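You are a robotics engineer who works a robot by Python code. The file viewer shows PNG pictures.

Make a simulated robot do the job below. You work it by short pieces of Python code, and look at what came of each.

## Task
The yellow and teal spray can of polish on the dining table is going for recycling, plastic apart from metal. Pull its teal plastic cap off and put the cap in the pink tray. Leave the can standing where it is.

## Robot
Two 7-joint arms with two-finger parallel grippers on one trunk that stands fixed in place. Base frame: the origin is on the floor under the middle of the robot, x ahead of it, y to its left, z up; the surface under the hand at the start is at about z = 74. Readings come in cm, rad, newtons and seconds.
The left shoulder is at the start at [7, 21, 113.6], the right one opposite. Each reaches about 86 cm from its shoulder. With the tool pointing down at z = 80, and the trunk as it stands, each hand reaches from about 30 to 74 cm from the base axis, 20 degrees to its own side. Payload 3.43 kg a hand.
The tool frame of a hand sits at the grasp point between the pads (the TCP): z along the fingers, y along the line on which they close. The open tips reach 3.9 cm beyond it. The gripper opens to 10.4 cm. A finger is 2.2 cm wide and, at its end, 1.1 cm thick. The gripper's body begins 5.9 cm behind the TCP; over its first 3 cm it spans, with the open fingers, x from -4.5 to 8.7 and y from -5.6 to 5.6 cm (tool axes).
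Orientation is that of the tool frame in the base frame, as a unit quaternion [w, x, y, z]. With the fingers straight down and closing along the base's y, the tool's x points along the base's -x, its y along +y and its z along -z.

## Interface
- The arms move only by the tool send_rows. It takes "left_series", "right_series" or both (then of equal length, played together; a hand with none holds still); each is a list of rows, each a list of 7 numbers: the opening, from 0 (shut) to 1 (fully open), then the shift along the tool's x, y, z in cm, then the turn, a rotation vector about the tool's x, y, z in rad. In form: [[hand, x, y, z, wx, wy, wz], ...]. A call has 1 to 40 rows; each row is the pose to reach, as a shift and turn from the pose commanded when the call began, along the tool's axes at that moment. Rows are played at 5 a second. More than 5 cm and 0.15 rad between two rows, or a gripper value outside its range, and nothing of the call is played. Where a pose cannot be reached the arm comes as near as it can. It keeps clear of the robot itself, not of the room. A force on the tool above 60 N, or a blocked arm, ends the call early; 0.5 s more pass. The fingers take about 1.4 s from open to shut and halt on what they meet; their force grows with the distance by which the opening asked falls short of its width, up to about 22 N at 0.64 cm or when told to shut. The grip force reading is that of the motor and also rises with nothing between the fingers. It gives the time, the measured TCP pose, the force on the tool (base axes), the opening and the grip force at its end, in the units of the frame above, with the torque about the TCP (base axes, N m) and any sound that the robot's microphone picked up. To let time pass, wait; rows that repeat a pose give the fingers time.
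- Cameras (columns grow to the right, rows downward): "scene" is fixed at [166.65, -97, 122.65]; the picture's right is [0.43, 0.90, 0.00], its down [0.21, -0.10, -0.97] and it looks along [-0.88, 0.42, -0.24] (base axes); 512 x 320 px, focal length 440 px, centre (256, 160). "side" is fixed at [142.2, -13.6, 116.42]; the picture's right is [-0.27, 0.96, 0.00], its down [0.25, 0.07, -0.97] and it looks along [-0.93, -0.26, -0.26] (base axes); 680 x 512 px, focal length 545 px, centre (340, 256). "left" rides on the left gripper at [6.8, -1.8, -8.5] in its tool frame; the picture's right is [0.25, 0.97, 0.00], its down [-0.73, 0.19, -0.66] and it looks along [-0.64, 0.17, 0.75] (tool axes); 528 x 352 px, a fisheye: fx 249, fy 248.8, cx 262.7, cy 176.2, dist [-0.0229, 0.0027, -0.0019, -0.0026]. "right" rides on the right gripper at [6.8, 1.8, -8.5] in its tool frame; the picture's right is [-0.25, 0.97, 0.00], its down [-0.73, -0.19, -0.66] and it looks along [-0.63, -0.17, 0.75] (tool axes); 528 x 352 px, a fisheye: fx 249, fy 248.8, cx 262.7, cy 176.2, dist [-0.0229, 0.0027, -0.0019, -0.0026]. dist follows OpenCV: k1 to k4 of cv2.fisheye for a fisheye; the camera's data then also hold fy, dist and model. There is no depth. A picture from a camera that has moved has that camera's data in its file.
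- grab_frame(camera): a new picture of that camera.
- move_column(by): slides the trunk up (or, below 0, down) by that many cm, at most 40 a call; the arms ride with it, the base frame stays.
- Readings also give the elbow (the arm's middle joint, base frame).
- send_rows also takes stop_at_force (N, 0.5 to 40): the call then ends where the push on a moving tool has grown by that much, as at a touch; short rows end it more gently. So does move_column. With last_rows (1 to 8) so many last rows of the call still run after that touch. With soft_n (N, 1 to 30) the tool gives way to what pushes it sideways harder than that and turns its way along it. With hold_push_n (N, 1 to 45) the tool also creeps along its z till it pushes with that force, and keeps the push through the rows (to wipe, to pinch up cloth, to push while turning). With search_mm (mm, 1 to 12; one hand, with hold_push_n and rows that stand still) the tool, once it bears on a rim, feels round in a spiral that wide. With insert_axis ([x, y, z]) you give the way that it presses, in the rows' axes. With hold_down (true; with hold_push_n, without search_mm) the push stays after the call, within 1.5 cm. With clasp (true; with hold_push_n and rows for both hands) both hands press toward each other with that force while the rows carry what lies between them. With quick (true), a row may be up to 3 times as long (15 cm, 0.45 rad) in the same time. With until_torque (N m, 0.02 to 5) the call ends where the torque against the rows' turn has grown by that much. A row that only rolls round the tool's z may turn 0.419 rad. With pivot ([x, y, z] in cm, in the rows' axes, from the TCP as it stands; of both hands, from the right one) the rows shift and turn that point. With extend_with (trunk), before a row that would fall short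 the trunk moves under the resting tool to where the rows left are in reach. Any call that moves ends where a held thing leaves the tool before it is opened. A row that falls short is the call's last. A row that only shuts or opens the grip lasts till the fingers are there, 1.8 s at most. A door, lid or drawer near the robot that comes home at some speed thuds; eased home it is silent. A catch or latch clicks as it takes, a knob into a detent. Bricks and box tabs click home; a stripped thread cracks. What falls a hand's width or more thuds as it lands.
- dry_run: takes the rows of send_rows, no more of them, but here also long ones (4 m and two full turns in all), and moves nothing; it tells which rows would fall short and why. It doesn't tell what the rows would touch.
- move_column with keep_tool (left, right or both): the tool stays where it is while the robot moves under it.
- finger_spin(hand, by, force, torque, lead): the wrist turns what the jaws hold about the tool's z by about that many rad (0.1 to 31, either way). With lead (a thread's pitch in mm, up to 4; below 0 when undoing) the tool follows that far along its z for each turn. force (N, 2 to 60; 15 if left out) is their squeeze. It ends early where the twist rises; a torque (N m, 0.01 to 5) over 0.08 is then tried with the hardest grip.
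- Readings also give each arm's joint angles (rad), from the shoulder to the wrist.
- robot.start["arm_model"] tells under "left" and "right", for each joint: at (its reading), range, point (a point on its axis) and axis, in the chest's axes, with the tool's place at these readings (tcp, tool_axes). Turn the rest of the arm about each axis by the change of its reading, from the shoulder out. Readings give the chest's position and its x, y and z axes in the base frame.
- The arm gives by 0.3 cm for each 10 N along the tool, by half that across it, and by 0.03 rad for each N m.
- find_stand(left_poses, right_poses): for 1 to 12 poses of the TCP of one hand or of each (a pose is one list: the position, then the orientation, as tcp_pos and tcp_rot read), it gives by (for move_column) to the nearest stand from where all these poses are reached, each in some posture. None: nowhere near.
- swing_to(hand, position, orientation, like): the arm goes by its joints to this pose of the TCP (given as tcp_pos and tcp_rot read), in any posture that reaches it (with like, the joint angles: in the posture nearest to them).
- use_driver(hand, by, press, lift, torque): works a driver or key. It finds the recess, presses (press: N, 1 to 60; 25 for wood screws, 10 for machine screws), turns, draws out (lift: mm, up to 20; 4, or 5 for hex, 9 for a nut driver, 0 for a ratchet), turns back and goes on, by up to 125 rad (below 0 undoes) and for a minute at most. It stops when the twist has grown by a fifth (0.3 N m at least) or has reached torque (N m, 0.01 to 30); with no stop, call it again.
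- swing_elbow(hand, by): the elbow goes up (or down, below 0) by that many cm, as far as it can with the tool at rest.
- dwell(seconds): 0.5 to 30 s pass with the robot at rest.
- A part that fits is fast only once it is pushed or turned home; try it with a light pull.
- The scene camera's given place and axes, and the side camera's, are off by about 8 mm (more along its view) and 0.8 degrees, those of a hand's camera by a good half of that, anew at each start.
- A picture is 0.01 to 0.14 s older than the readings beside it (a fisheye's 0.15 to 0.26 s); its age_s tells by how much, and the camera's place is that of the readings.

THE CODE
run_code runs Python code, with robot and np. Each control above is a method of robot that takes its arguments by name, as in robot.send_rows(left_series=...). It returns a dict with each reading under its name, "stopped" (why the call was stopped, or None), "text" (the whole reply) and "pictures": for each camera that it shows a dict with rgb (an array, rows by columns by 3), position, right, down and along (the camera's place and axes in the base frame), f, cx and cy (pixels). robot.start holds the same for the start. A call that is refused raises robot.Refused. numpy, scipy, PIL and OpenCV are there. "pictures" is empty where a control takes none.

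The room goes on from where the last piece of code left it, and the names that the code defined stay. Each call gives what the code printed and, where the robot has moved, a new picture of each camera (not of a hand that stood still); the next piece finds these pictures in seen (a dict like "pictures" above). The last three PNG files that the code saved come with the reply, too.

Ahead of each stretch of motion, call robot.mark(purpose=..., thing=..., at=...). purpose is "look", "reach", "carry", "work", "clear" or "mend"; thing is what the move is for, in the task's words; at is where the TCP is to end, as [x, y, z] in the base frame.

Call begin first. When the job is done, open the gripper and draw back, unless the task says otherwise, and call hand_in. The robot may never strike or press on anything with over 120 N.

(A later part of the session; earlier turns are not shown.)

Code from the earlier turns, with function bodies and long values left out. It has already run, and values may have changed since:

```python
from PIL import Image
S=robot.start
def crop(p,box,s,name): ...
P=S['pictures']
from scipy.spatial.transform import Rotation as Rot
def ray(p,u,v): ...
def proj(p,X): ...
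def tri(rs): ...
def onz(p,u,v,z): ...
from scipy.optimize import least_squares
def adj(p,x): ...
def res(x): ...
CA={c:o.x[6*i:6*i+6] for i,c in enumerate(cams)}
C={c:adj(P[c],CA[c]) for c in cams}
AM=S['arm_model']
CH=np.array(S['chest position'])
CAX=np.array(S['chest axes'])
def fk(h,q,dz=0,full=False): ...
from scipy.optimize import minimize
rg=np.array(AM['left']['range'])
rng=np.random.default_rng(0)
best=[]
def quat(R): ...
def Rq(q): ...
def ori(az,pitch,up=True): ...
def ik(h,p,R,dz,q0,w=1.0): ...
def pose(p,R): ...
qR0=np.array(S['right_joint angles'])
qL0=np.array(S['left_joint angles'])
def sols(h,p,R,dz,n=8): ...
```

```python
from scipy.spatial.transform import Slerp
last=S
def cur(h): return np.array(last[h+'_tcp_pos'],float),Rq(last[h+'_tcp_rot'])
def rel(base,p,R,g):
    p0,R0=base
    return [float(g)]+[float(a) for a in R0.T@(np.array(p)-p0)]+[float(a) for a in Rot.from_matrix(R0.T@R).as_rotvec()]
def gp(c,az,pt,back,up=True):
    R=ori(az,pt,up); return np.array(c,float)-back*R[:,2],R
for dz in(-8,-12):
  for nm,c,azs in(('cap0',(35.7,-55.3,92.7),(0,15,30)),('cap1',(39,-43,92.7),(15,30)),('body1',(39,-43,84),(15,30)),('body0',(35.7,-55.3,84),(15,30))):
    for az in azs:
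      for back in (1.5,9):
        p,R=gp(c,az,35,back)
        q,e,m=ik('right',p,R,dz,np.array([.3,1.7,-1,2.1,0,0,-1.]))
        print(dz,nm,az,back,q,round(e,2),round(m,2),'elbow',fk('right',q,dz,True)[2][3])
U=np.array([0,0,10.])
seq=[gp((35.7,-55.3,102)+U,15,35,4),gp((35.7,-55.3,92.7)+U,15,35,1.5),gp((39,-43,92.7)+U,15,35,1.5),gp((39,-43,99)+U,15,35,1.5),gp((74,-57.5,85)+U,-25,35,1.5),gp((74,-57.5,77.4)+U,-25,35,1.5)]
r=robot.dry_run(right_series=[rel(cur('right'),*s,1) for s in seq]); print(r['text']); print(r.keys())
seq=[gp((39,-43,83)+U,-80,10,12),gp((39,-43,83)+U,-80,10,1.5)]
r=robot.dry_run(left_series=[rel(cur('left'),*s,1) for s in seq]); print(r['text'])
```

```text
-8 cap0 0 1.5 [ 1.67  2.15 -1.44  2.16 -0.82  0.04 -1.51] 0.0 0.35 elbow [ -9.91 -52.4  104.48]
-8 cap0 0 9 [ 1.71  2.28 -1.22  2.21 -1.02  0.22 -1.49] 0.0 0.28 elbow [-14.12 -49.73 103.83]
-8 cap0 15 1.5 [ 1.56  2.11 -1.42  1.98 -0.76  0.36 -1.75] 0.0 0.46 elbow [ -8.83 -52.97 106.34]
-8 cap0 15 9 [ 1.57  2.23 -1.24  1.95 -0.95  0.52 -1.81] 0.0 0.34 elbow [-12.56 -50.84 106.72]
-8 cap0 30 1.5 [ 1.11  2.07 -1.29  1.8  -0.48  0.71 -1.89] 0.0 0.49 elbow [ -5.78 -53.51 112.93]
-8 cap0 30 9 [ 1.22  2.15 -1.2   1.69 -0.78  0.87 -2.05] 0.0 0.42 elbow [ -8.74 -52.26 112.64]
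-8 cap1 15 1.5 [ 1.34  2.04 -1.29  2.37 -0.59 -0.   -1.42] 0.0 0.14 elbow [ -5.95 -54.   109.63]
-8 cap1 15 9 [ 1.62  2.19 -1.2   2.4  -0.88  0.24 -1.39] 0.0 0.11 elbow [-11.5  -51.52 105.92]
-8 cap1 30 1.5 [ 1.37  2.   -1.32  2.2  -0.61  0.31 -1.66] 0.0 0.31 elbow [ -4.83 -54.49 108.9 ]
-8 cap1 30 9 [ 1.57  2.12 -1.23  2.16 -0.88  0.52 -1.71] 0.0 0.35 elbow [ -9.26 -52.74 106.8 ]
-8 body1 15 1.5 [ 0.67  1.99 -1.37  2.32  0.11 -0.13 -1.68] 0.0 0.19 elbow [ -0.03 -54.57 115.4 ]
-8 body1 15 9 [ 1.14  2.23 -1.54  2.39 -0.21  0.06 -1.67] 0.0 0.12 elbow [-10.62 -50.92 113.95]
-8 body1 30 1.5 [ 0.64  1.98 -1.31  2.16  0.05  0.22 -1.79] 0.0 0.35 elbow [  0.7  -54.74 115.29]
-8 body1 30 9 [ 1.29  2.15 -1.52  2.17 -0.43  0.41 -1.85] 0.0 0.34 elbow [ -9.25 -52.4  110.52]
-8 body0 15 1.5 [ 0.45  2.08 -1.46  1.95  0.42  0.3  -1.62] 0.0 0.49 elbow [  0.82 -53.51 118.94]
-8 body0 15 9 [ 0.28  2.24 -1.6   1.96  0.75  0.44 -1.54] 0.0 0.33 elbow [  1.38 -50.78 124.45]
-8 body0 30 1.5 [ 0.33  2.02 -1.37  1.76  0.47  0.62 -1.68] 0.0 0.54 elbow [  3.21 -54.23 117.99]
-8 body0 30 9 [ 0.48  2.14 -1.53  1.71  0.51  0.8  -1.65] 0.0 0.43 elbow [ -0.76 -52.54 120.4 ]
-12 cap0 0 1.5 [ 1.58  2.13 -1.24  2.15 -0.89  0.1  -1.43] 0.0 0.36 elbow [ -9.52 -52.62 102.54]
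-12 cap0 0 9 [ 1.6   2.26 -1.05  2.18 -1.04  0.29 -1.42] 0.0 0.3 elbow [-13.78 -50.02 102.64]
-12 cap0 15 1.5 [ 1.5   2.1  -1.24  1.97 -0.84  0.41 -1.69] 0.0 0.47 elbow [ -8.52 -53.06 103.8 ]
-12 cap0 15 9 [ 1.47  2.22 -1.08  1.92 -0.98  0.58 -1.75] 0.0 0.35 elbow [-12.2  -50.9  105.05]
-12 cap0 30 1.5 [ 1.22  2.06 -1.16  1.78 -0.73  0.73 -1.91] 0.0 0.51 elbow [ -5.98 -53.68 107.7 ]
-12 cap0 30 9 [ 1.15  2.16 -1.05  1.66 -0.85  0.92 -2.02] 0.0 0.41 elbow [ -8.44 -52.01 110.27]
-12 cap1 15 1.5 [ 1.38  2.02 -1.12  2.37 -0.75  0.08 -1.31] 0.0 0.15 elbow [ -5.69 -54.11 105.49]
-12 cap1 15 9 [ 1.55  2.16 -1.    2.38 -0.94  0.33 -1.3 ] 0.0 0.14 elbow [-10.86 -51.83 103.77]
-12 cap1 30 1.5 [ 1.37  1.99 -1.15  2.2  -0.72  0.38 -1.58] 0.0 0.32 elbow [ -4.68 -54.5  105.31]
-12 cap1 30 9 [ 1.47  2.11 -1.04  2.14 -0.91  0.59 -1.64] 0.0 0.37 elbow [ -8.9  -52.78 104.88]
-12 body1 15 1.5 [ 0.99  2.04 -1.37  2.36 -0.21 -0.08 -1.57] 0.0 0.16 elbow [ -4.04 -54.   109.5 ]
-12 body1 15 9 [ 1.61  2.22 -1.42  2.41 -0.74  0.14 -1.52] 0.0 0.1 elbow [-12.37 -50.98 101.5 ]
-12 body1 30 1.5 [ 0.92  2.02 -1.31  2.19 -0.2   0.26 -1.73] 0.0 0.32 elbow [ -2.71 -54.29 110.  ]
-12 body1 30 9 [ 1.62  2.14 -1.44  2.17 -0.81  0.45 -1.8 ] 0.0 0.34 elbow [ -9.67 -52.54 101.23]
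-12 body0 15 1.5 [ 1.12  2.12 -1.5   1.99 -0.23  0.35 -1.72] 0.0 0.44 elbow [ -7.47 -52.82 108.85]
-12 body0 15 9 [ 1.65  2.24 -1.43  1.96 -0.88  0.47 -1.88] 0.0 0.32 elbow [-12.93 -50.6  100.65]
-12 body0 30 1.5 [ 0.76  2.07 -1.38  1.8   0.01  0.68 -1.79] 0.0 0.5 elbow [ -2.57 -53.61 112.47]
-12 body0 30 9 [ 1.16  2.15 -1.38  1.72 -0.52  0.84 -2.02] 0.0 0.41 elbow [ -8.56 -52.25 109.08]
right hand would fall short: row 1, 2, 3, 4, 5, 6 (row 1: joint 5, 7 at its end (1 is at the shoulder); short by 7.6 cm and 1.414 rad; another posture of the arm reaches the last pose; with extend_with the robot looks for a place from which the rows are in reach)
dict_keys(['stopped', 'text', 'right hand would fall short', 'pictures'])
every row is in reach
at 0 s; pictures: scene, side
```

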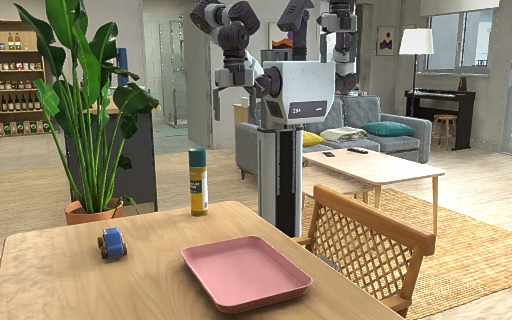

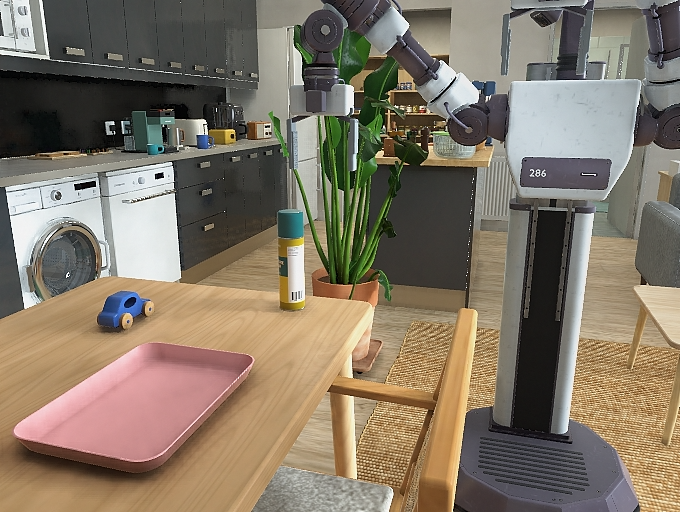

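```python
print('leaf',tri([ray(C['scene'],158,103),ray(C['side'],427,157)]))
def ease(n):
    t=np.arange(1,n+1)/n; a=.22
    v=lambda t:np.where(t<a,t*t/(2*a),np.where(t>1-a,1-a-(1-t)**2/(2*a),t-a/2))/(1-a)
    return v(t)
def steps(base,path):
    ps=[base]+path
    return max(np.linalg.norm(b[0]-a[0]) for a,b in zip(ps,ps[1:])),max(Rot.from_matrix(a[1].T@b[1]).magnitude() for a,b in zip(ps,ps[1:]))
def turnpath(a,b,n,long=False):
    rv=Rot.from_matrix(a[1].T@b[1]).as_rotvec(); th=np.linalg.norm(rv)
    if long: rv=rv/th*(th-2*np.pi)
    return [(a[0]+(b[0]-a[0])*s,a[1]@Rot.from_rotvec(rv*s).as_matrix()) for s in ease(n)]
for D in(10,12,15):
    U=np.array([0,0,D*1.])
    pre=gp((35.7,-55.3,92.7)+U,22,35,10)
    pathR=turnpath(cur('right'),pre,30,True)
    print(D,steps(cur('right'),pathR))
    seq=pathR[2::3]+[gp((35.7,-55.3,92.7)+U,22,35,1.5),gp((39,-43,92.7)+U,22,35,1.5),gp((39,-43,99)+U,22,35,1.5),gp((74,-57.5,85)+U,-20,35,1.5),gp((74,-57.5,77.4)+U,-20,35,1.5),gp((74,-57.5,85)+U,-20,35,6),gp((39,-43,102)+U,22,35,6),gp((39,-43,84)+U,22,35,10),gp((39,-43,84)+U,22,35,2),gp((35.7,-55.3,84)+U,22,35,2),gp((35.7,-55.3,84)+U,22,35,14)]
    print(robot.dry_run(right_series=[rel(cur('right'),*s,1) for s in seq])['text'])
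q=qR0
for p,R in pathR[2::3]:
    q,e,m=ik('right',p,R,0,q); print(p,R[:,2],q,round(e,2),round(m,2))
```

```text
leaf (array([-75.64, -40.9 ,  98.84]), [1.19, 1.19])
10 (np.float64(0.855862089942793), 0.14875563187391735)
right hand would fall short: row 9, 10, 11, 12, 13, 14, 15, 16, 17, 18, 19, 20, 21 (row 9: joint 5, 7 at its end (1 is at the shoulder); short by 0.2 cm and 1.047 rad; another posture of the arm reaches the last pose; with extend_with the robot looks for a place from which the rows are in reach)
12 (np.float64(0.8560573765106119), 0.14875563187391735)
right hand would fall short: row 9, 10, 11, 12, 13, 14, 15, 16, 17, 18, 19, 20, 21 (row 9: joint 5, 7 at its end (1 is at the shoulder); short by 0.3 cm and 1.047 rad; another posture of the arm reaches the last pose; with extend_with the robot looks for a place from which the rows are in reach)
15 (np.float64(0.8721983503522591), 0.14875563187391735)
right hand would fall short: row 9, 10, 11, 12, 13, 14, 15, 16, 17, 18, 19, 20, 21 (row 9: joint 5, 7 at its end (1 is at the shoulder); short by 0.2 cm and 1.012 rad; another posture of the arm reaches the last pose; with extend_with the robot looks for a place from which the rows are in reach)
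[ 43.32 -46.3  109.51] [ 0.01 -0.04 -1.  ] [-0.34  2.43  0.22  1.66 -1.22  0.72  1.95] 0.0 0.14
[ 41.95 -47.39 109.86] [ 0.07 -0.17 -0.98] [-0.25  2.42  0.2   1.8  -1.23  0.56  1.76] 0.0 0.15
[ 39.96 -48.97 110.38] [ 0.2  -0.32 -0.93] [-0.08  2.37  0.13  2.01 -1.21  0.33  1.47] 0.0 0.19
[ 37.95 -50.56 110.89] [ 0.38 -0.38 -0.84] [ 0.15  2.31 -0.01  2.19 -1.16  0.1   1.1 ] 0.0 0.26
[ 35.94 -52.15 111.41] [ 0.56 -0.36 -0.74] [ 0.5   2.23 -0.26  2.3  -1.08 -0.04  0.58] 0.0 0.21
[ 33.93 -53.75 111.93] [ 0.71 -0.25 -0.65] [ 0.99  2.17 -0.61  2.3  -1.02 -0.02 -0.08] 0.0 0.22
[ 31.92 -55.34 112.45] [ 0.8  -0.08 -0.59] [ 1.37  2.18 -0.88  2.17 -1.    0.19 -0.75] 0.0 0.34
[ 29.93 -56.92 112.96] [ 0.82  0.13 -0.56] [ 1.44  2.2  -0.96  1.97 -0.99  0.49 -1.35] 0.0 0.36
[ 28.56 -58.01 113.32] [ 0.78  0.26 -0.57] [ 1.32  2.2  -0.95  1.81 -0.97  0.72 -1.74] 0.0 0.36
[ 28.1  -58.37 113.44] [ 0.76  0.31 -0.57] [ 1.25  2.21 -0.94  1.75 -0.97  0.81 -1.87] 0.0 0.36
at 0 s; pictures: scene, side
```

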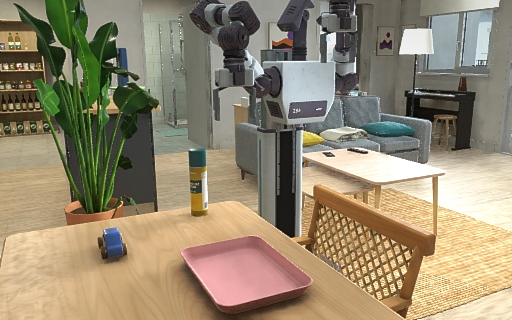

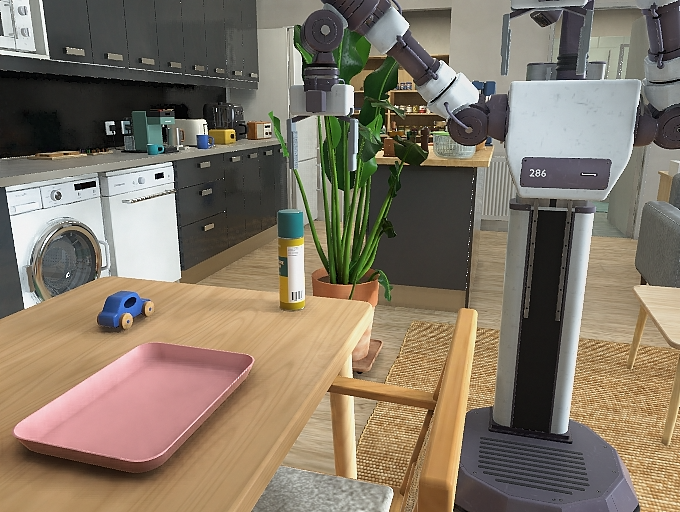

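```python
def mkrows(base,path,g):
    rows=[];prev=np.zeros(3)
    gs=g if hasattr(g,'__len__') else [g]*len(path)
    for (p,R),gi in zip(path,gs):
        r=rel(base,p,R,gi); v=np.array(r[4:]); th=np.linalg.norm(v)
        if th>1e-6:
            v2=v/th*(th-2*np.pi)
            if np.linalg.norm(v2-prev)<np.linalg.norm(v-prev): v=v2
        prev=v; rows.append(r[:4]+[float(a) for a in v])
    return rows
for D in(8,10,12,15):
    U=np.array([0,0,D*1.])
    pre=gp((35.7,-55.3,92.7)+U,22,35,10)
    pathR=turnpath(cur('right'),pre,30,True)
    seq=pathR[2::3]+[gp((35.7,-55.3,92.7)+U,22,35,1.5),gp((39,-43,92.7)+U,22,35,1.5),gp((39,-43,99)+U,22,35,1.5),gp((74,-57.5,85)+U,-20,35,1.5),gp((74,-57.5,77.4)+U,-20,35,1.5),gp((74,-57.5,85)+U,-20,35,6),gp((39,-43,102)+U,22,35,6),gp((39,-43,84)+U,22,35,10),gp((39,-43,84)+U,22,35,2),gp((35.7,-55.3,84)+U,22,35,2),gp((35.7,-55.3,84)+U,22,35,14)]
    print(D,robot.dry_run(right_series=mkrows(cur('right'),seq,1))['text'])
    for yy in(-43,-44):
        preL=gp((39,yy,83)+U,-80,10,14)
        pathL=turnpath(cur('left'),preL,30)
        seq=pathL[2::3]+[gp((39,yy,83)+U,-80,10,1.5)]
        print('  L',yy,steps(cur('left'),pathL),robot.dry_run(left_series=mkrows(cur('left'),seq,1))['text'])
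q=qL0
for p,R in seq:
    q,e,m=ik('left',p,R,0,q); print(p,R[:,2],q,round(e,2),round(m,2),fk('left',q,0,True)[2][[3,5]].ravel())
```

```text
8 every row is in reach
  L -43 (np.float64(1.674548238163543), 0.09031732896479515) every row is in reach
  L -44 (np.float64(1.697772279686086), 0.09031732896479515) every row is in reach
10 every row is in reach
  L -43 (np.float64(1.6047812333868992), 0.09031732896479515) every row is in reach
  L -44 (np.float64(1.6290002206152856), 0.09031732896479515) every row is in reach
12 every row is in reach
  L -43 (np.float64(1.536601471802444), 0.09031732896479515) every row is in reach
  L -44 (np.float64(1.5618780345722583), 0.09031732896479515) every row is in reach
15 every row is in reach
  L -43 (np.float64(1.4378004922383836), 0.09031732896479515) every row is in reach
  L -44 (np.float64(1.464782976148617), 0.09031732896479515) every row is in reach
[ 43.63  -9.12 125.01] [-0.03 -0.03 -1.  ] [ 2.78 -0.24 -2.44  1.23 -0.16  1.48 -2.53] 0.0 0.12 [ 21.13  10.64 144.71  44.24  -8.44 144.94]
[ 43.   -11.04 122.8 ] [-0.11 -0.15 -0.98] [ 2.68 -0.17 -2.27  1.27 -0.36  1.39 -2.48] 0.0 0.23 [ 23.93  12.61 143.87  45.12  -8.12 142.42]
[ 42.08 -13.82 119.58] [-0.19 -0.32 -0.93] [ 2.5  -0.06 -2.    1.36 -0.61  1.17 -2.37] 0.0 0.34 [ 29.08  16.05 141.16  45.8   -7.47 138.12]
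[ 41.15 -16.64 116.34] [-0.23 -0.49 -0.84] [ 2.27  0.04 -1.74  1.48 -0.72  0.89 -2.18] 0.0 0.44 [ 34.46  19.36 136.22  45.66  -6.8  133.1 ]
[ 40.22 -19.45 113.09] [-0.22 -0.65 -0.72] [ 2.05  0.1  -1.58  1.63 -0.7   0.59 -1.97] 0.0 0.5 [ 38.54  21.5  130.05  44.64  -6.4  127.51]
[ 39.3  -22.26 109.84] [-0.17 -0.79 -0.59] [ 1.84  0.12 -1.48  1.76 -0.65  0.28 -1.81] 0.0 0.52 [ 41.17  22.29 123.31  42.74  -6.47 121.54]
[ 38.37 -25.08 106.6 ] [-0.08 -0.89 -0.44] [ 1.63  0.11 -1.45  1.87 -0.57 -0.04 -1.71] 0.0 0.51 [ 42.42  21.8  116.13  40.04  -7.24 115.37]
[ 37.45 -27.86 103.38] [ 0.04 -0.95 -0.3 ] [ 1.42  0.06 -1.47  1.93 -0.42 -0.35 -1.72] 0.0 0.47 [ 42.14  20.21 108.59  36.7   -8.82 109.28]
[ 36.82 -29.78 101.17] [ 0.14 -0.97 -0.2 ] [ 1.26  0.02 -1.51  1.93 -0.25 -0.52 -1.8 ] 0.0 0.42 [ 40.82  18.59 103.09  34.1  -10.44 105.21]
[ 36.61 -30.42 100.43] [ 0.17 -0.97 -0.17] [ 1.21  0.   -1.52  1.92 -0.18 -0.57 -1.84] 0.0 0.4 [ 40.14  17.95 101.25  33.19 -11.07 103.89]
[ 38.74 -42.55  98.26] [ 0.17 -0.97 -0.17] [ 1.19 -0.32 -1.57  1.41 -0.11 -0.39 -1.9 ] 0.0 0.08 [ 37.29   6.75 101.7   35.33 -23.19 101.72]
at 0 s; pictures: scene, side
```

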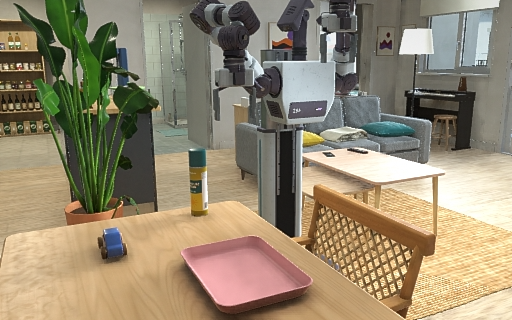

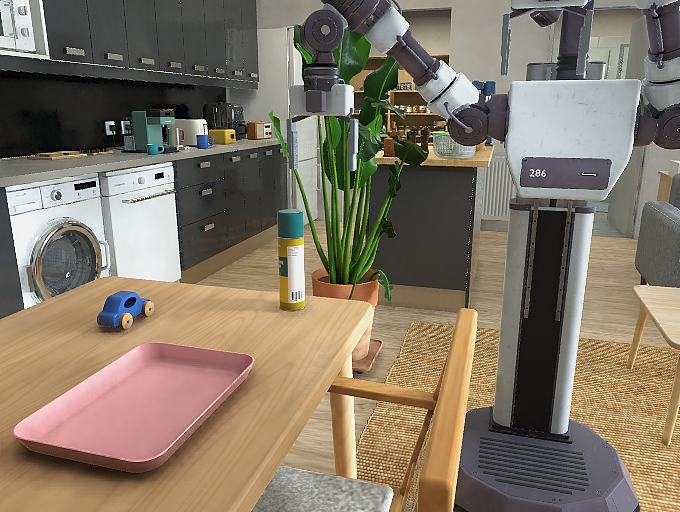

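```python
U=np.array([0,0,10.])
preR=gp((35.7,-55.3,92.7)+U,22,35,10); preL=gp((39,-43.5,81)+U,-80,8,12)
pathR=turnpath(cur('right'),preR,31,True); pathL=turnpath(cur('left'),preL,31)
rR=mkrows(cur('right'),pathR,1); rL=mkrows(cur('left'),pathL,1)
d=robot.dry_run(left_series=rL,right_series=rR); print(d['text'])
if 'every row' in d['text']:
    robot.mark(purpose='reach',thing='teal cap of the spray can',at=[float(a) for a in preR[0]-U])
    last=robot.send_rows(left_series=rL,right_series=rR); print(last['text'])
    ok=not last['stopped'] and np.linalg.norm(cur('right')[0]-preR[0])<1 and np.linalg.norm(cur('left')[0]-preL[0])<1 and Rot.from_matrix(cur('right')[1].T@preR[1]).magnitude()<.05
    if ok:
        last=robot.move_column(by=-10); print(last['text'])
```

```text
every row is in reach
t: 7.2
left_tcp_pos: [36.85, -31.8, 92.53]
left_tcp_rot: [0.42, 0.578, -0.486, 0.504]
left_ft_force: [-0.4, -0.5, -0.1]
left_moment: [-0.02, -0.01, 0.0]
left_grip_width: 10.38
left_grasp_force: 0.0
left_joint angles: [1.216, -0.044, -1.895, 1.773, 0.274, -0.45, -1.963]
left_elbow: [39.82, 16.9, 100.54]
right_tcp_pos: [27.97, -58.1, 108.4]
right_tcp_rot: [-0.089, 0.871, 0.17, 0.453]
right_ft_force: [-0.2, -0.1, -0.4]
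right_moment: [0.0, 0.01, 0.04]
right_grip_width: 10.41
right_grasp_force: 0.0
right_joint angles: [1.243, 2.274, -1.178, 1.855, -0.695, 0.763, -1.843]
right_elbow: [-12.17, -49.91, 121.35]
left joints allow a turn about the tool's z of: [1.396, -4.189]
right joints allow a turn about the tool's z of: [5.061, -1.222]
trunk travel left (down, up): [-63.1, 30.9]
chest position: [0.32, -0.31, 114.12]
chest axes: [[1.0, 0.0, -0.0019], [0.0, 1.0, 0.003], [0.0019, -0.003, 1.0]]
t: 8.9
left_tcp_pos: [36.75, -31.57, 82.49]
left_tcp_rot: [0.421, 0.577, -0.486, 0.504]
left_ft_force: [-0.5, -0.2, 0.8]
left_moment: [0.0, -0.04, 0.01]
left_grip_width: 10.38
left_grasp_force: 0.0
left_joint angles: [1.225, -0.047, -1.906, 1.775, 0.284, -0.454, -1.958]
left_elbow: [39.88, 16.4, 90.92]
right_tcp_pos: [27.96, -58.04, 98.48]
right_tcp_rot: [-0.089, 0.871, 0.17, 0.453]
right_ft_force: [0.4, -0.4, 0.0]
right_moment: [0.02, 0.0, -0.01]
right_grip_width: 10.41
right_grasp_force: 0.2
right_joint angles: [1.251, 2.272, -1.175, 1.854, -0.709, 0.761, -1.847]
right_elbow: [-12.57, -50.15, 111.36]
trunk travel left (down, up): [-53.1, 40.9]
chest position: [0.06, -0.28, 104.2]
chest axes: [[1.0, 0.0, -0.0016], [0.0, 1.0, 0.0028], [0.0016, -0.0028, 1.0]]
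at 9 s; pictures: scene, right, left, side
```

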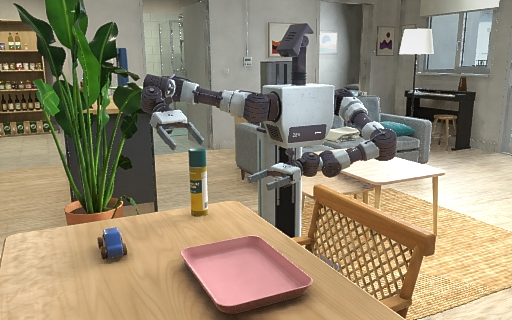

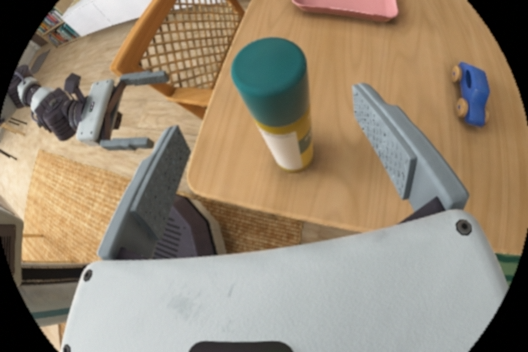

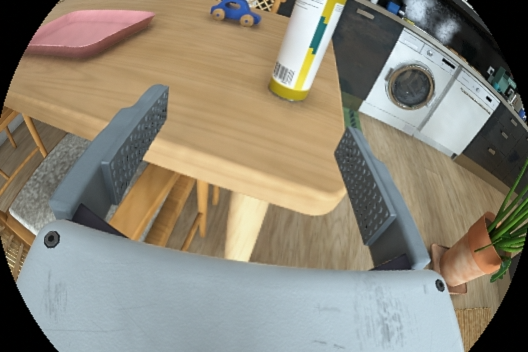

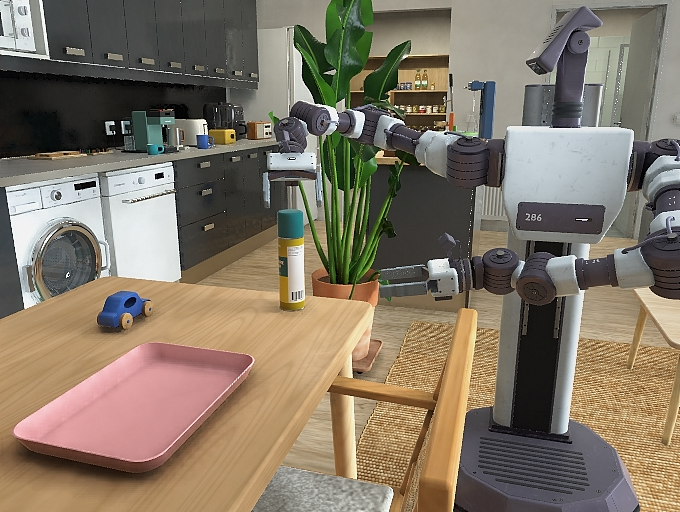

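```python
P1=dict(seen)
from PIL import ImageDraw
def circ(c,r,z): 
    t=np.linspace(0,2*np.pi,60); return np.stack([c[0]+r*np.cos(t),c[1]+r*np.sin(t),np.full_like(t,z)],1)
def over(p,box,s,curves,name):
    im=Image.fromarray(p['rgb']).crop(box); im=im.resize((im.width*s,im.height*s),Image.BICUBIC); d=ImageDraw.Draw(im)
    for c in curves:
        uv=(proj(p,c)-box[:2])*s
        for u,v in uv: d.ellipse([u-1.5,v-1.5,u+1.5,v+1.5],fill=(255,0,0))
    im.save(name)
def tips(h):
    p,R=cur(h); w=last[h+'_grip_width']/2
    return np.array([p+R@[x,y,z] for x in(-1.1,0,1.1) for y in(-w,w) for z in (3.9,0)])
c0=(35.72,-55.26)
cs=[circ(c0,2.75,z) for z in(73.9,89.85,95.3)]
over(P1['right'],(150,20,400,190),5,cs+[tips('right')],'a.png')
over(P1['left'],(130,0,390,170),5,cs+[tips('left')],'b.png')
over(adj(P1['side'],CA['side']),(240,140,470,330),5,cs+[tips('left'),tips('right')],'c.png')
```

```text
at 9 s; pictures: a.png, b.png, c.png
```

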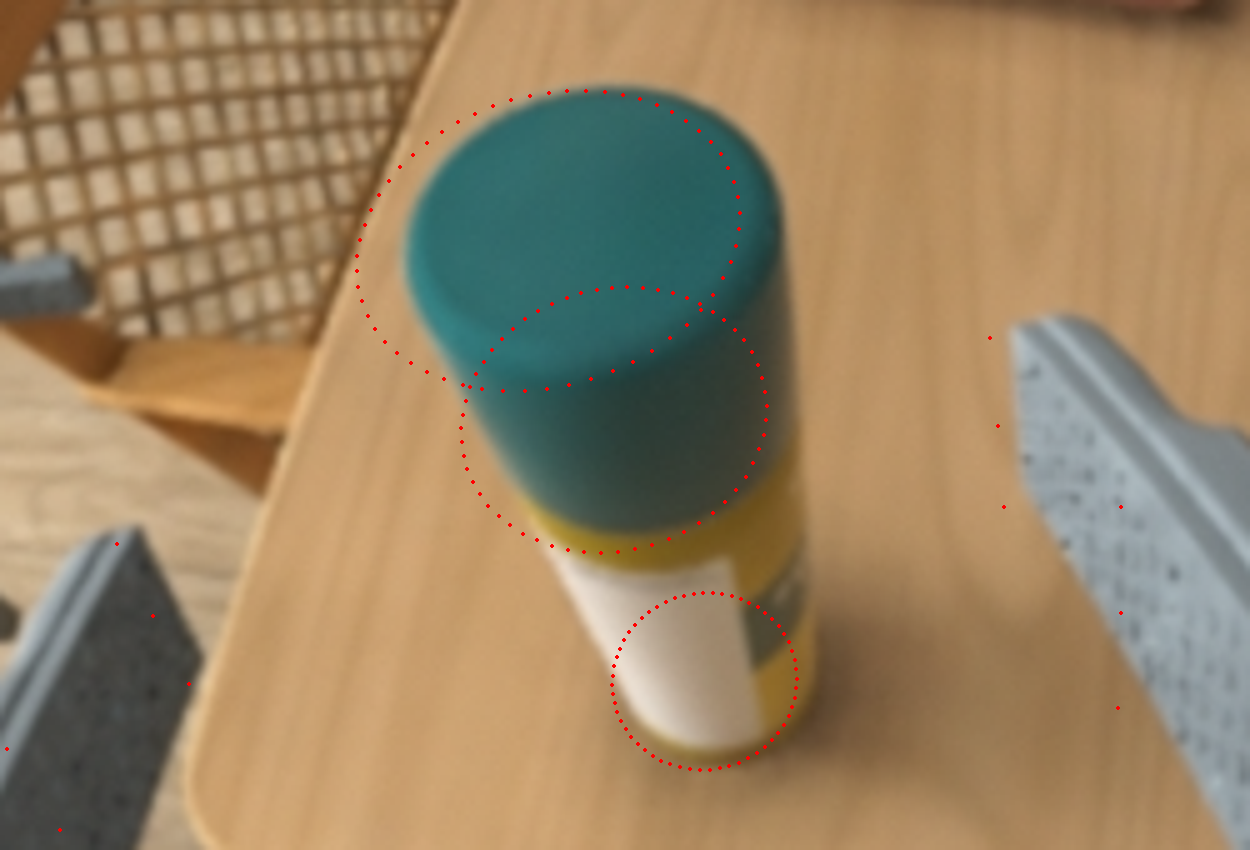

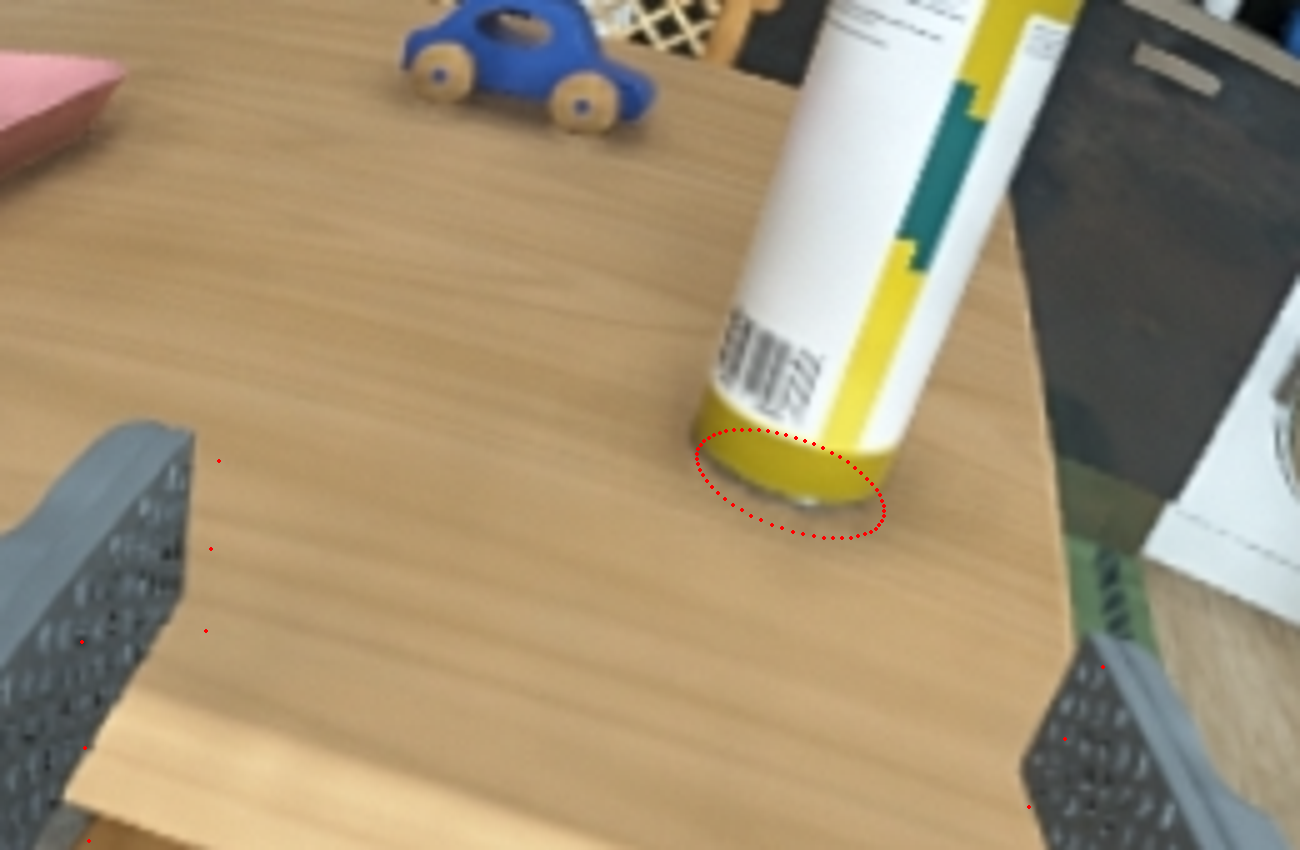

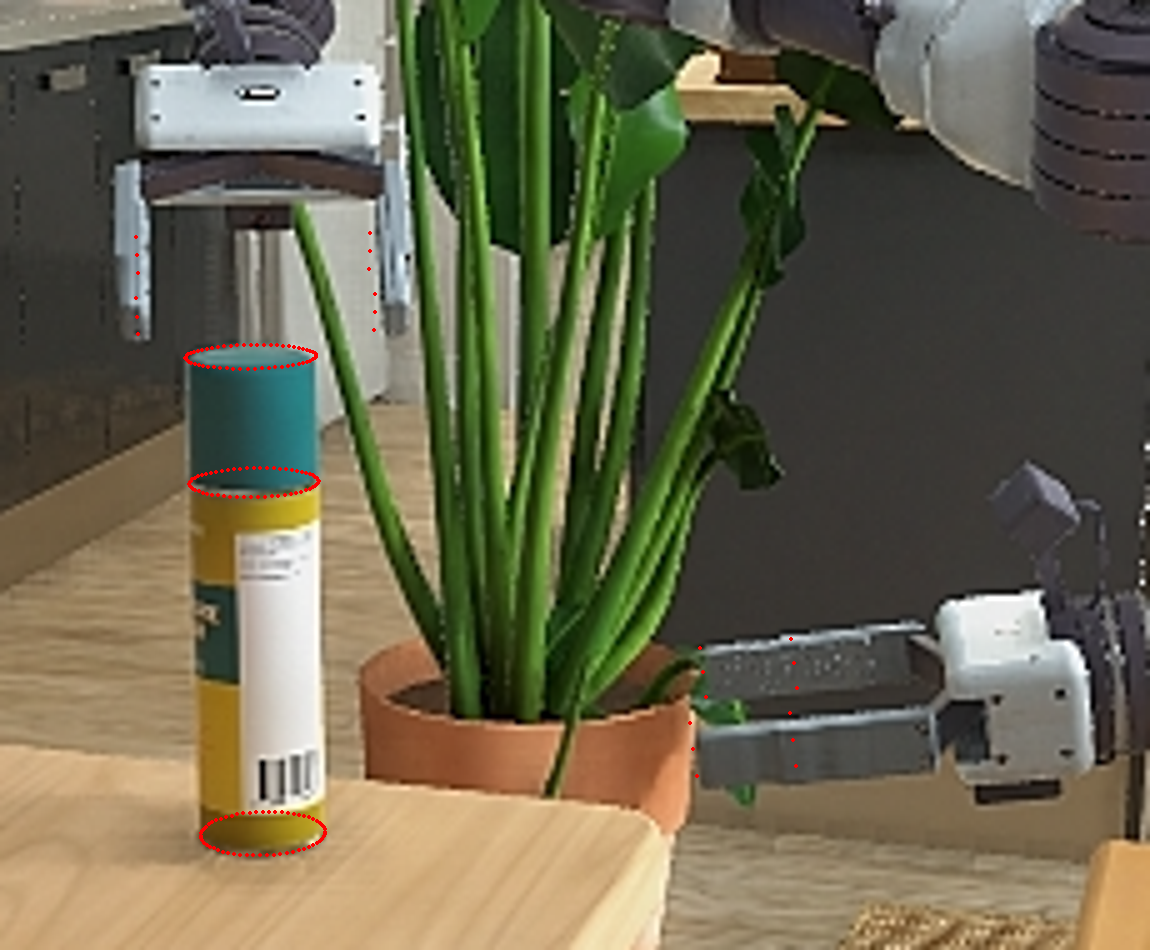

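```python
def adjc(p,x):
    B=np.stack([p['right'],p['down'],p['along']],1)
    return adj(p,np.r_[B@x[:3],B@x[3:]])
TP={h:cur(h) for h in('left','right')}
def tipc(h,x,y): return TP[h][0]+TP[h][1]@[x,y*5.2,3.9]
tipobs={'right':[((1.05,1),(352.4,86)),((-1.05,1),(355,118)),((1.05,-1),(177.4,126)),((-1.05,-1),(190.6,152))],
'left':[((1.05,-1),(169,86.4)),((-1.05,-1),(166.6,119.4)),((1.05,1),(347.4,127.4)),((-1.05,1),(334.4,154))]}
f5=lambda o,L:[(o[0]+u/5,o[1]+v/5) for u,v in L]
sil=[('right',P1['right'],f5((150,20),[(425,320),(520,495),(615,680),(785,240),(802,440),(815,660)])),
('left',P1['left'],f5((130,0),[(828,5),(770,200),(703,400),(1075,20),(985,250),(895,460)])),
('side',P1['side'],f5((240,140),[(188,400),(318,400),(198,800),(325,800)])),
('scene',P['scene'],[(188.6,153),(206,153),(191,211),(208.4,211)]),
('right',P['right'],[(100+500/8,365/8),(100+800/8,210/8)])]
rims=[('right',P1['right'],0,f5((150,20),[(620,85),(480,135),(730,125)])),('right',P1['right'],1,f5((150,20),[(620,535),(720,508)])),('right',P1['right'],2,f5((150,20),[(720,765)])),
('left',P1['left'],2,f5((130,0),[(790,505)])),('right',P['right'],0,[(100+155/8,240/8),(100+220/8,385/8),(100+220/8,95/8)]),
('side',P1['side'],0,f5((240,140),[(252,346)])),('side',P1['side'],1,f5((240,140),[(255,491)])),('side',P1['side'],2,f5((240,140),[(262,853)]))]
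cn=['scene','side','right','left']
def res2(x):
    E={c:x[6*i:6*i+6] for i,c in enumerate(cn)}; cx,cy,rad=x[24:27]; zs=x[27:30]; r=[]
    for c in cn:
        s=.55 if c in('right','left') else 1
        r+=list(E[c][:3]/(.6*s))+list(E[c][3:]/(.01*s))
    for h in tipobs:
        for xy,uv in tipobs[h]: r+=list((proj(adjc(P1[h],E[h]),tipc(h,*xy))-uv)/1.)
    sc=adjc(P1['side'],E['side'])
    r+=list((proj(sc,tipc('right',0,0))-(240+267/5,140+320/5))/.7)
    r+=list((proj(sc,tipc('left',0,0))-(240+700/5,140+718/5))/1)
    for c,p,L in sil:
        for uv in L:
            o,d=ray(adjc(p,E[c]),*uv); n=np.array([-d[1],d[0]])/np.hypot(d[0],d[1]); dist=np.hypot(cx-o[0],cy-o[1])/np.hypot(d[0],d[1])
            r.append((abs(n@([cx,cy]-o[:2]))-rad)/(dist/p['f']*.8+.04))
    for c,p,k,L in rims:
        t=np.linspace(0,2*np.pi,1500); rr=rad-(.2 if k==0 else 0)
        uvs=proj(adjc(p,E[c]),np.stack([cx+rr*np.cos(t),cy+rr*np.sin(t),0*t+zs[k]],1))
        for uv in L:
            i=np.argmin(np.linalg.norm(uvs[:-1]-uv,axis=1)); tt=uvs[i+1]-uvs[i]; tt/=np.linalg.norm(tt); e=uvs[i]-uv; r.append((tt[0]*e[1]-tt[1]*e[0])/1.)
    r.append((zs[2]-74)/.4)
    return np.array(r)
o2=least_squares(res2,np.r_[np.zeros(24),35.7,-55.6,2.75,95.3,89.9,74],x_scale=np.r_[np.tile([1,1,1,.02,.02,.02],4),np.ones(6)])
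print(o2.cost,o2.x[24:]); print(o2.x[:24].reshape(4,6)*[1,1,1,57,57,57])
E={c:o2.x[6*i:6*i+6] for i,c in enumerate(cn)}
def cam(c,src=None): return adjc((src or seen)[c],E[c])
zt=o2.x[29]
print('edge',[onz(cam('right'),*uv,zt) for uv in [(240,25),(212,92),(190,160),(250,208),(350,227)]])
print('edge side',[onz(cam('side'),*uv,zt) for uv in [(325,372),(368,308)]])
```

```text
7.007830036824771 [ 35.64 -55.64   2.72  95.4   90.35  74.04]
[[-0.09 -0.    0.   -0.01 -0.23  0.14]
 [-0.08 -0.08 -0.15  0.04 -0.32 -0.36]
 [-0.28  0.17  0.06 -0.13  0.14 -0.19]
 [ 0.21  0.34  0.19 -0.07  0.02  0.16]]
edge [array([ 62.18, -39.26,  74.04]), array([ 44.81, -38.99,  74.04]), array([ 31.93, -39.06,  74.04]), array([ 26.66, -51.  ,  74.04]), array([ 26.98, -65.51,  74.04])]
edge side [array([ 63.33, -39.12,  74.04]), array([ 31.64, -39.3 ,  74.04])]
at 9 s; pictures: none, as the robot has not moved
```

```python
c0=np.array([35.64,-55.64]); c1=np.array([39,-44.3])
G=gp((*c0,93.0),22,35,1.8)
path=turnpath(cur('right'),G,8)
g=list(np.linspace(1,.72,8))
robot.mark(purpose='reach',thing='teal cap of the spray can',at=[float(a) for a in G[0]])
last=robot.send_rows(right_series=mkrows(cur('right'),path+[G],g+[0])); print(last['text']); print(G[0])
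```

```text
t: 12.2
left_tcp_pos: [36.74, -31.58, 82.45]
left_tcp_rot: [0.421, 0.577, -0.486, 0.504]
left_ft_force: [-0.3, -0.5, 0.3]
left_moment: [0.01, -0.01, 0.04]
left_grip_width: 10.38
left_grasp_force: 0.0
left_joint angles: [1.223, -0.047, -1.906, 1.775, 0.284, -0.454, -1.958]
left_elbow: [39.88, 16.4, 90.92]
right_tcp_pos: [34.13, -56.3, 93.91]
right_tcp_rot: [-0.085, 0.871, 0.169, 0.453]
right_ft_force: [-1.5, -0.3, 1.2]
right_moment: [-0.03, 0.01, -0.02]
right_grip_width: 5.75
right_grasp_force: 21.6
right_joint angles: [1.281, 2.128, -1.278, 1.902, -0.618, 0.56, -1.794]
right_elbow: [-8.41, -52.5, 109.04]
right joints allow a turn about the tool's z of: [4.887, -1.222]
trunk travel left (down, up): [-53.1, 40.9]
chest position: [0.08, -0.27, 104.2]
chest axes: [[1.0, 0.0, -0.0018], [0.0001, 1.0, 0.0027], [0.0018, -0.0027, 1.0]]
[ 34.27 -56.19  94.03]
at 12 s; pictures: scene, right, side
```

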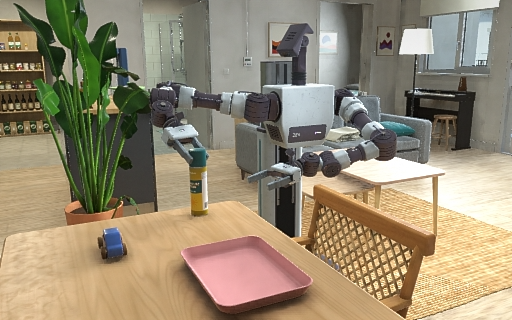

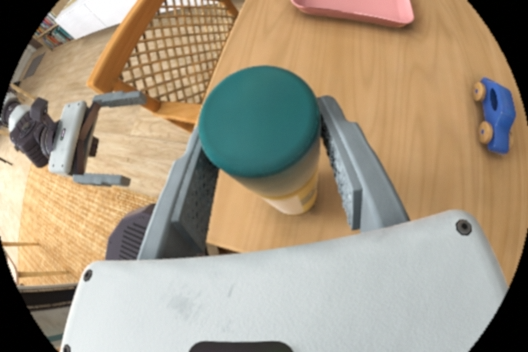

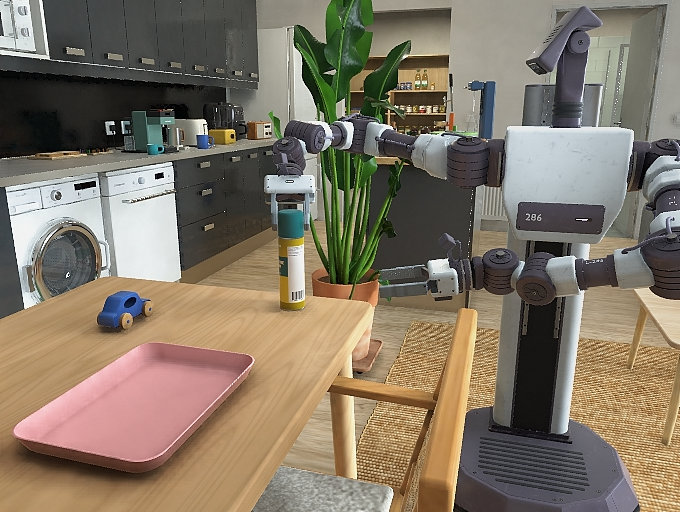

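```python
P2=dict(seen); G0=cur('right')
def drows(h,ds,g):
    R=cur(h)[1]; gs=g if hasattr(g,'__len__') else [g]*len(ds)
    return [[float(gi)]+[float(a) for a in R.T@np.array(d,float)]+[0,0,0] for d,gi in zip(ds,gs)]
def show(*hs):
    print('t',last['t'],'stopped',last['stopped'],'chest',last['chest position'])
    for h in hs: print(h,*[last[h+k] for k in('_tcp_pos','_tcp_rot','_ft_force','_moment','_grip_width','_grasp_force','_joint angles')])
    print([l for l in last['text'].split('\n') if not l.startswith(('left_','right_','t:','chest','trunk','left joints','right joints'))])
robot.mark(purpose='work',thing='teal cap of the spray can',at=[float(a) for a in G0[0]+[0,0,1.1]])
last=robot.send_rows(right_series=drows('right',[(0,0,z) for z in(.3,.75,1.1)],0)); show('right')
print(last['pictures'].keys())
ps=robot.grab_frame(camera='side')['pictures']['side']
def pair(a,b,box,s,name):
    ims=[Image.fromarray(p['rgb']).crop(box) for p in(a,b)]; ims=[np.array(i.resize((i.width*s,i.height*s),Image.BICUBIC)) for i in ims]
    Image.fromarray(np.hstack(ims)).save(name)
pair(P2['side'],ps,(255,165,335,325),6,'a.png')
```

```text
t 13.2 stopped None chest [0.21, -0.29, 104.23]
right [34.31, -56.42, 95.1] [-0.086, 0.871, 0.168, 0.454] [-0.2, -0.7, -1.7] [-0.04, 0.06, 0.01] 5.75 21.7 [1.265, 2.128, -1.23, 1.897, -0.641, 0.574, -1.778]
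[]
dict_keys([])
at 13 s; pictures: scene, right, side, a.png
```

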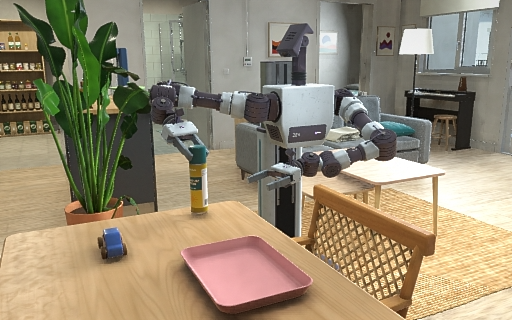

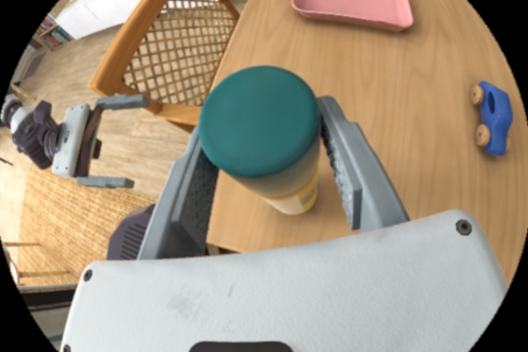

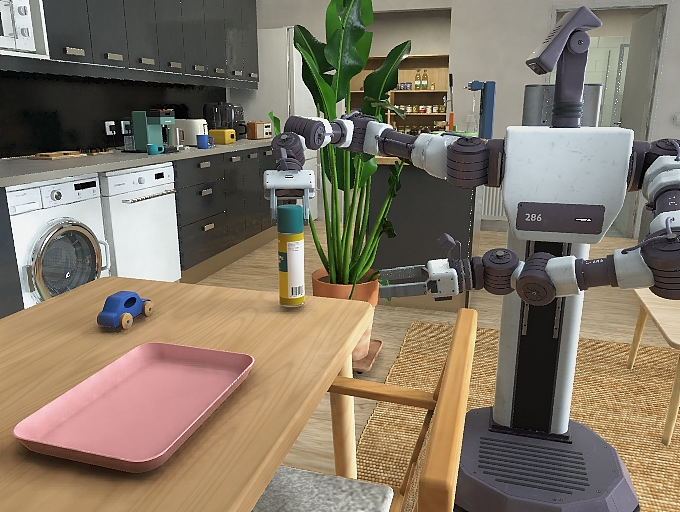

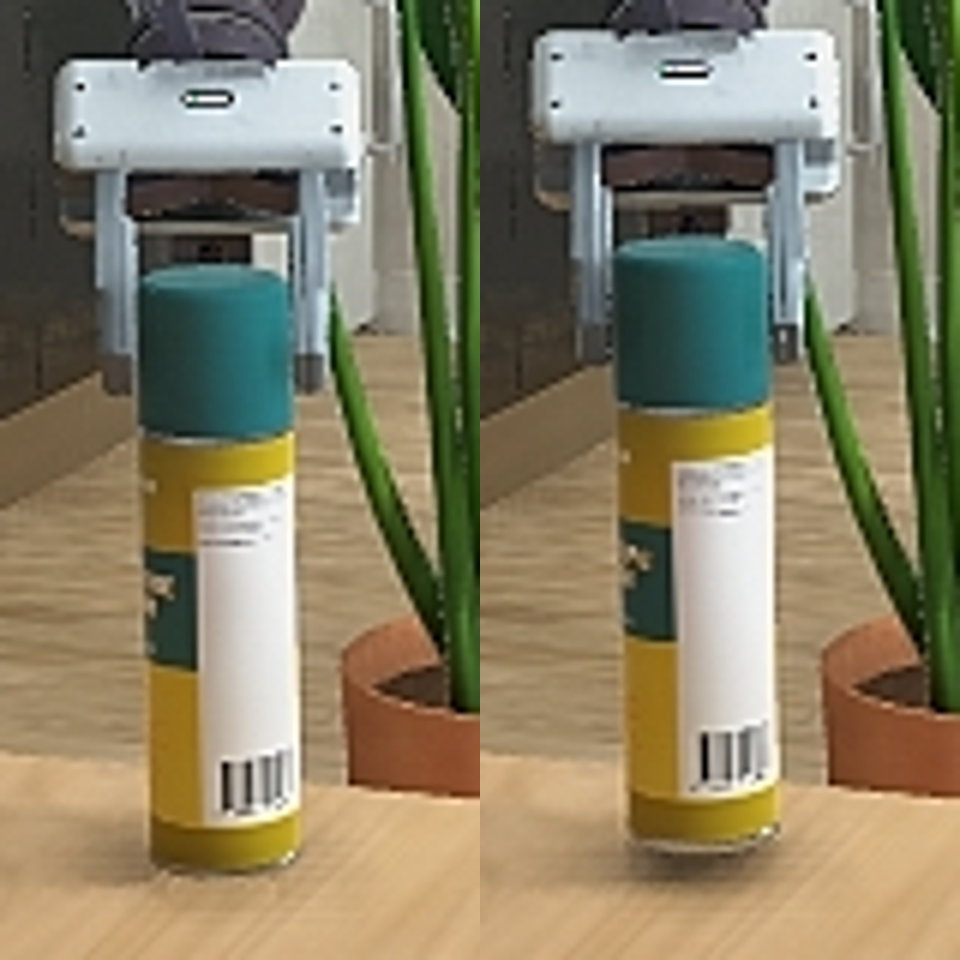

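```python
pr=cur('right')[0]; tgt=np.r_[G[0][:2]+(c1-c0),94.0]
n=14; s=np.r_[ease(11),1,1,1]; sz=np.r_[np.zeros(9),ease(5)]
dR=[np.r_[(tgt-pr)[:2]*a,(tgt-pr)[2]*b] for a,b in zip(s,sz)]
GL=gp((*c1,81),-80,8,2.0)
dL=[(GL[0]-cur('left')[0])*a for a in ease(n)]
rR=drows('right',dR,0); rL=drows('left',dL,1)
d=robot.dry_run(left_series=rL,right_series=rR); print(d['text'])
if 'every row' in d['text']:
    robot.mark(purpose='carry',thing='spray can, into reach of the holding hand',at=[float(a) for a in tgt])
    last=robot.send_rows(left_series=rL,right_series=rR); show('left','right'); print(tgt,GL[0])
```

```text
every row is in reach
t 16.3 stopped None chest [0.22, -0.35, 104.15]
left [38.75, -42.34, 81.29] [0.421, 0.578, -0.486, 0.503] [0.5, 0.1, -0.1] [0.0, -0.03, 0.02] 10.38 0.1 [1.169, -0.337, -1.861, 1.311, 0.197, -0.295, -1.876]
right [37.68, -44.63, 93.97] [-0.086, 0.871, 0.168, 0.454] [-0.2, 0.8, -1.1] [-0.03, 0.03, 0.02] 5.75 21.6 [1.307, 2.061, -1.211, 2.281, -0.606, 0.209, -1.511]
[]
[ 37.63 -44.85  94.  ] [ 38.66 -42.35  81.28]
at 16 s; pictures: scene, right, left, side
```

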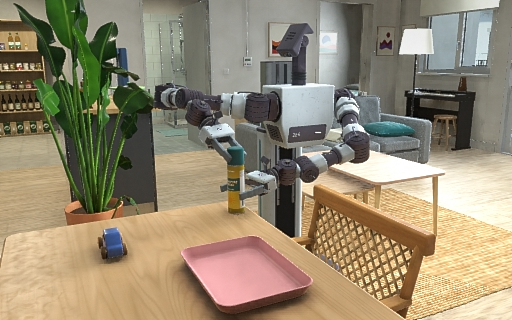

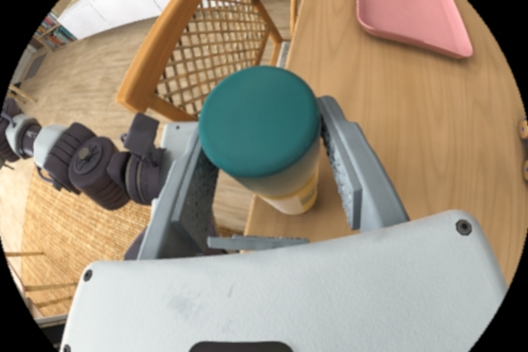

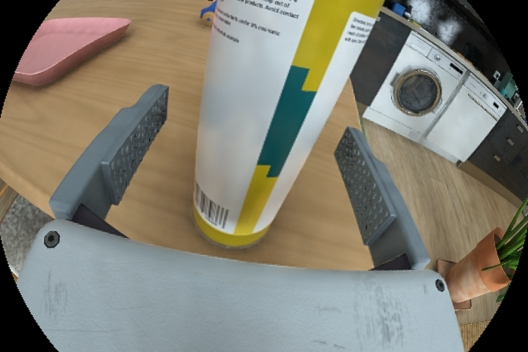

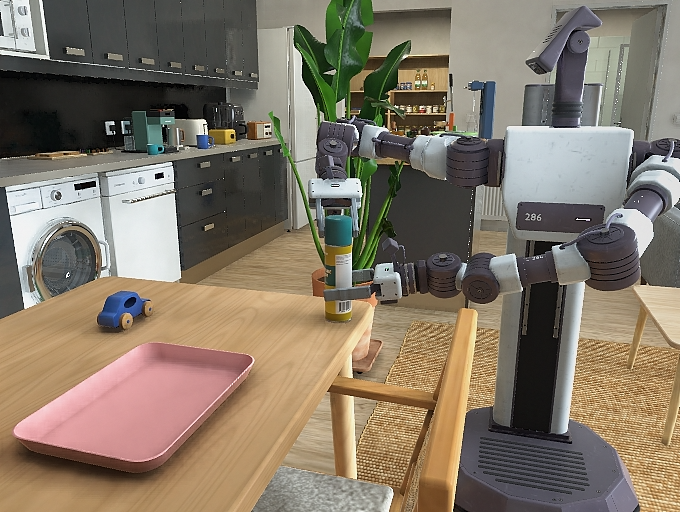

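```python
def axisfit(p,pts,r=None,x0=None):
    def f(x):
        out=[]
        for uv in pts:
            o,d=ray(p,*uv); n=np.array([-d[1],d[0]])/np.hypot(d[0],d[1]); out.append(abs(n@(x[:2]-o[:2]))-r)
        return out
    o=least_squares(f,x0); return o.x,o.fun
a,e=axisfit(cam('left'),[(211,30),(201,110),(194,200),(366,35),(322,125),(274,215)],2.72,c1); print(a,e)
p,R=cur('left'); print('in left tool',R.T@(np.r_[a,81]-p))
over(cam('left'),(130,0,400,270),4,[circ(a,2.72,z) for z in(74.04,81,85)]+[tips('left')],'a.png')
over(cam('side'),(295,170,420,335),6,[circ(a,2.72,z) for z in(74.04,95.4)]+[tips('left')],'b.png')
```

```text
[ 39.08 -44.34] [ 0.05 -0.02 -0.03 -0.   -0.    0.  ]
in left tool [-0.    0.02  2.05]
at 16 s; pictures: a.png, b.png
```

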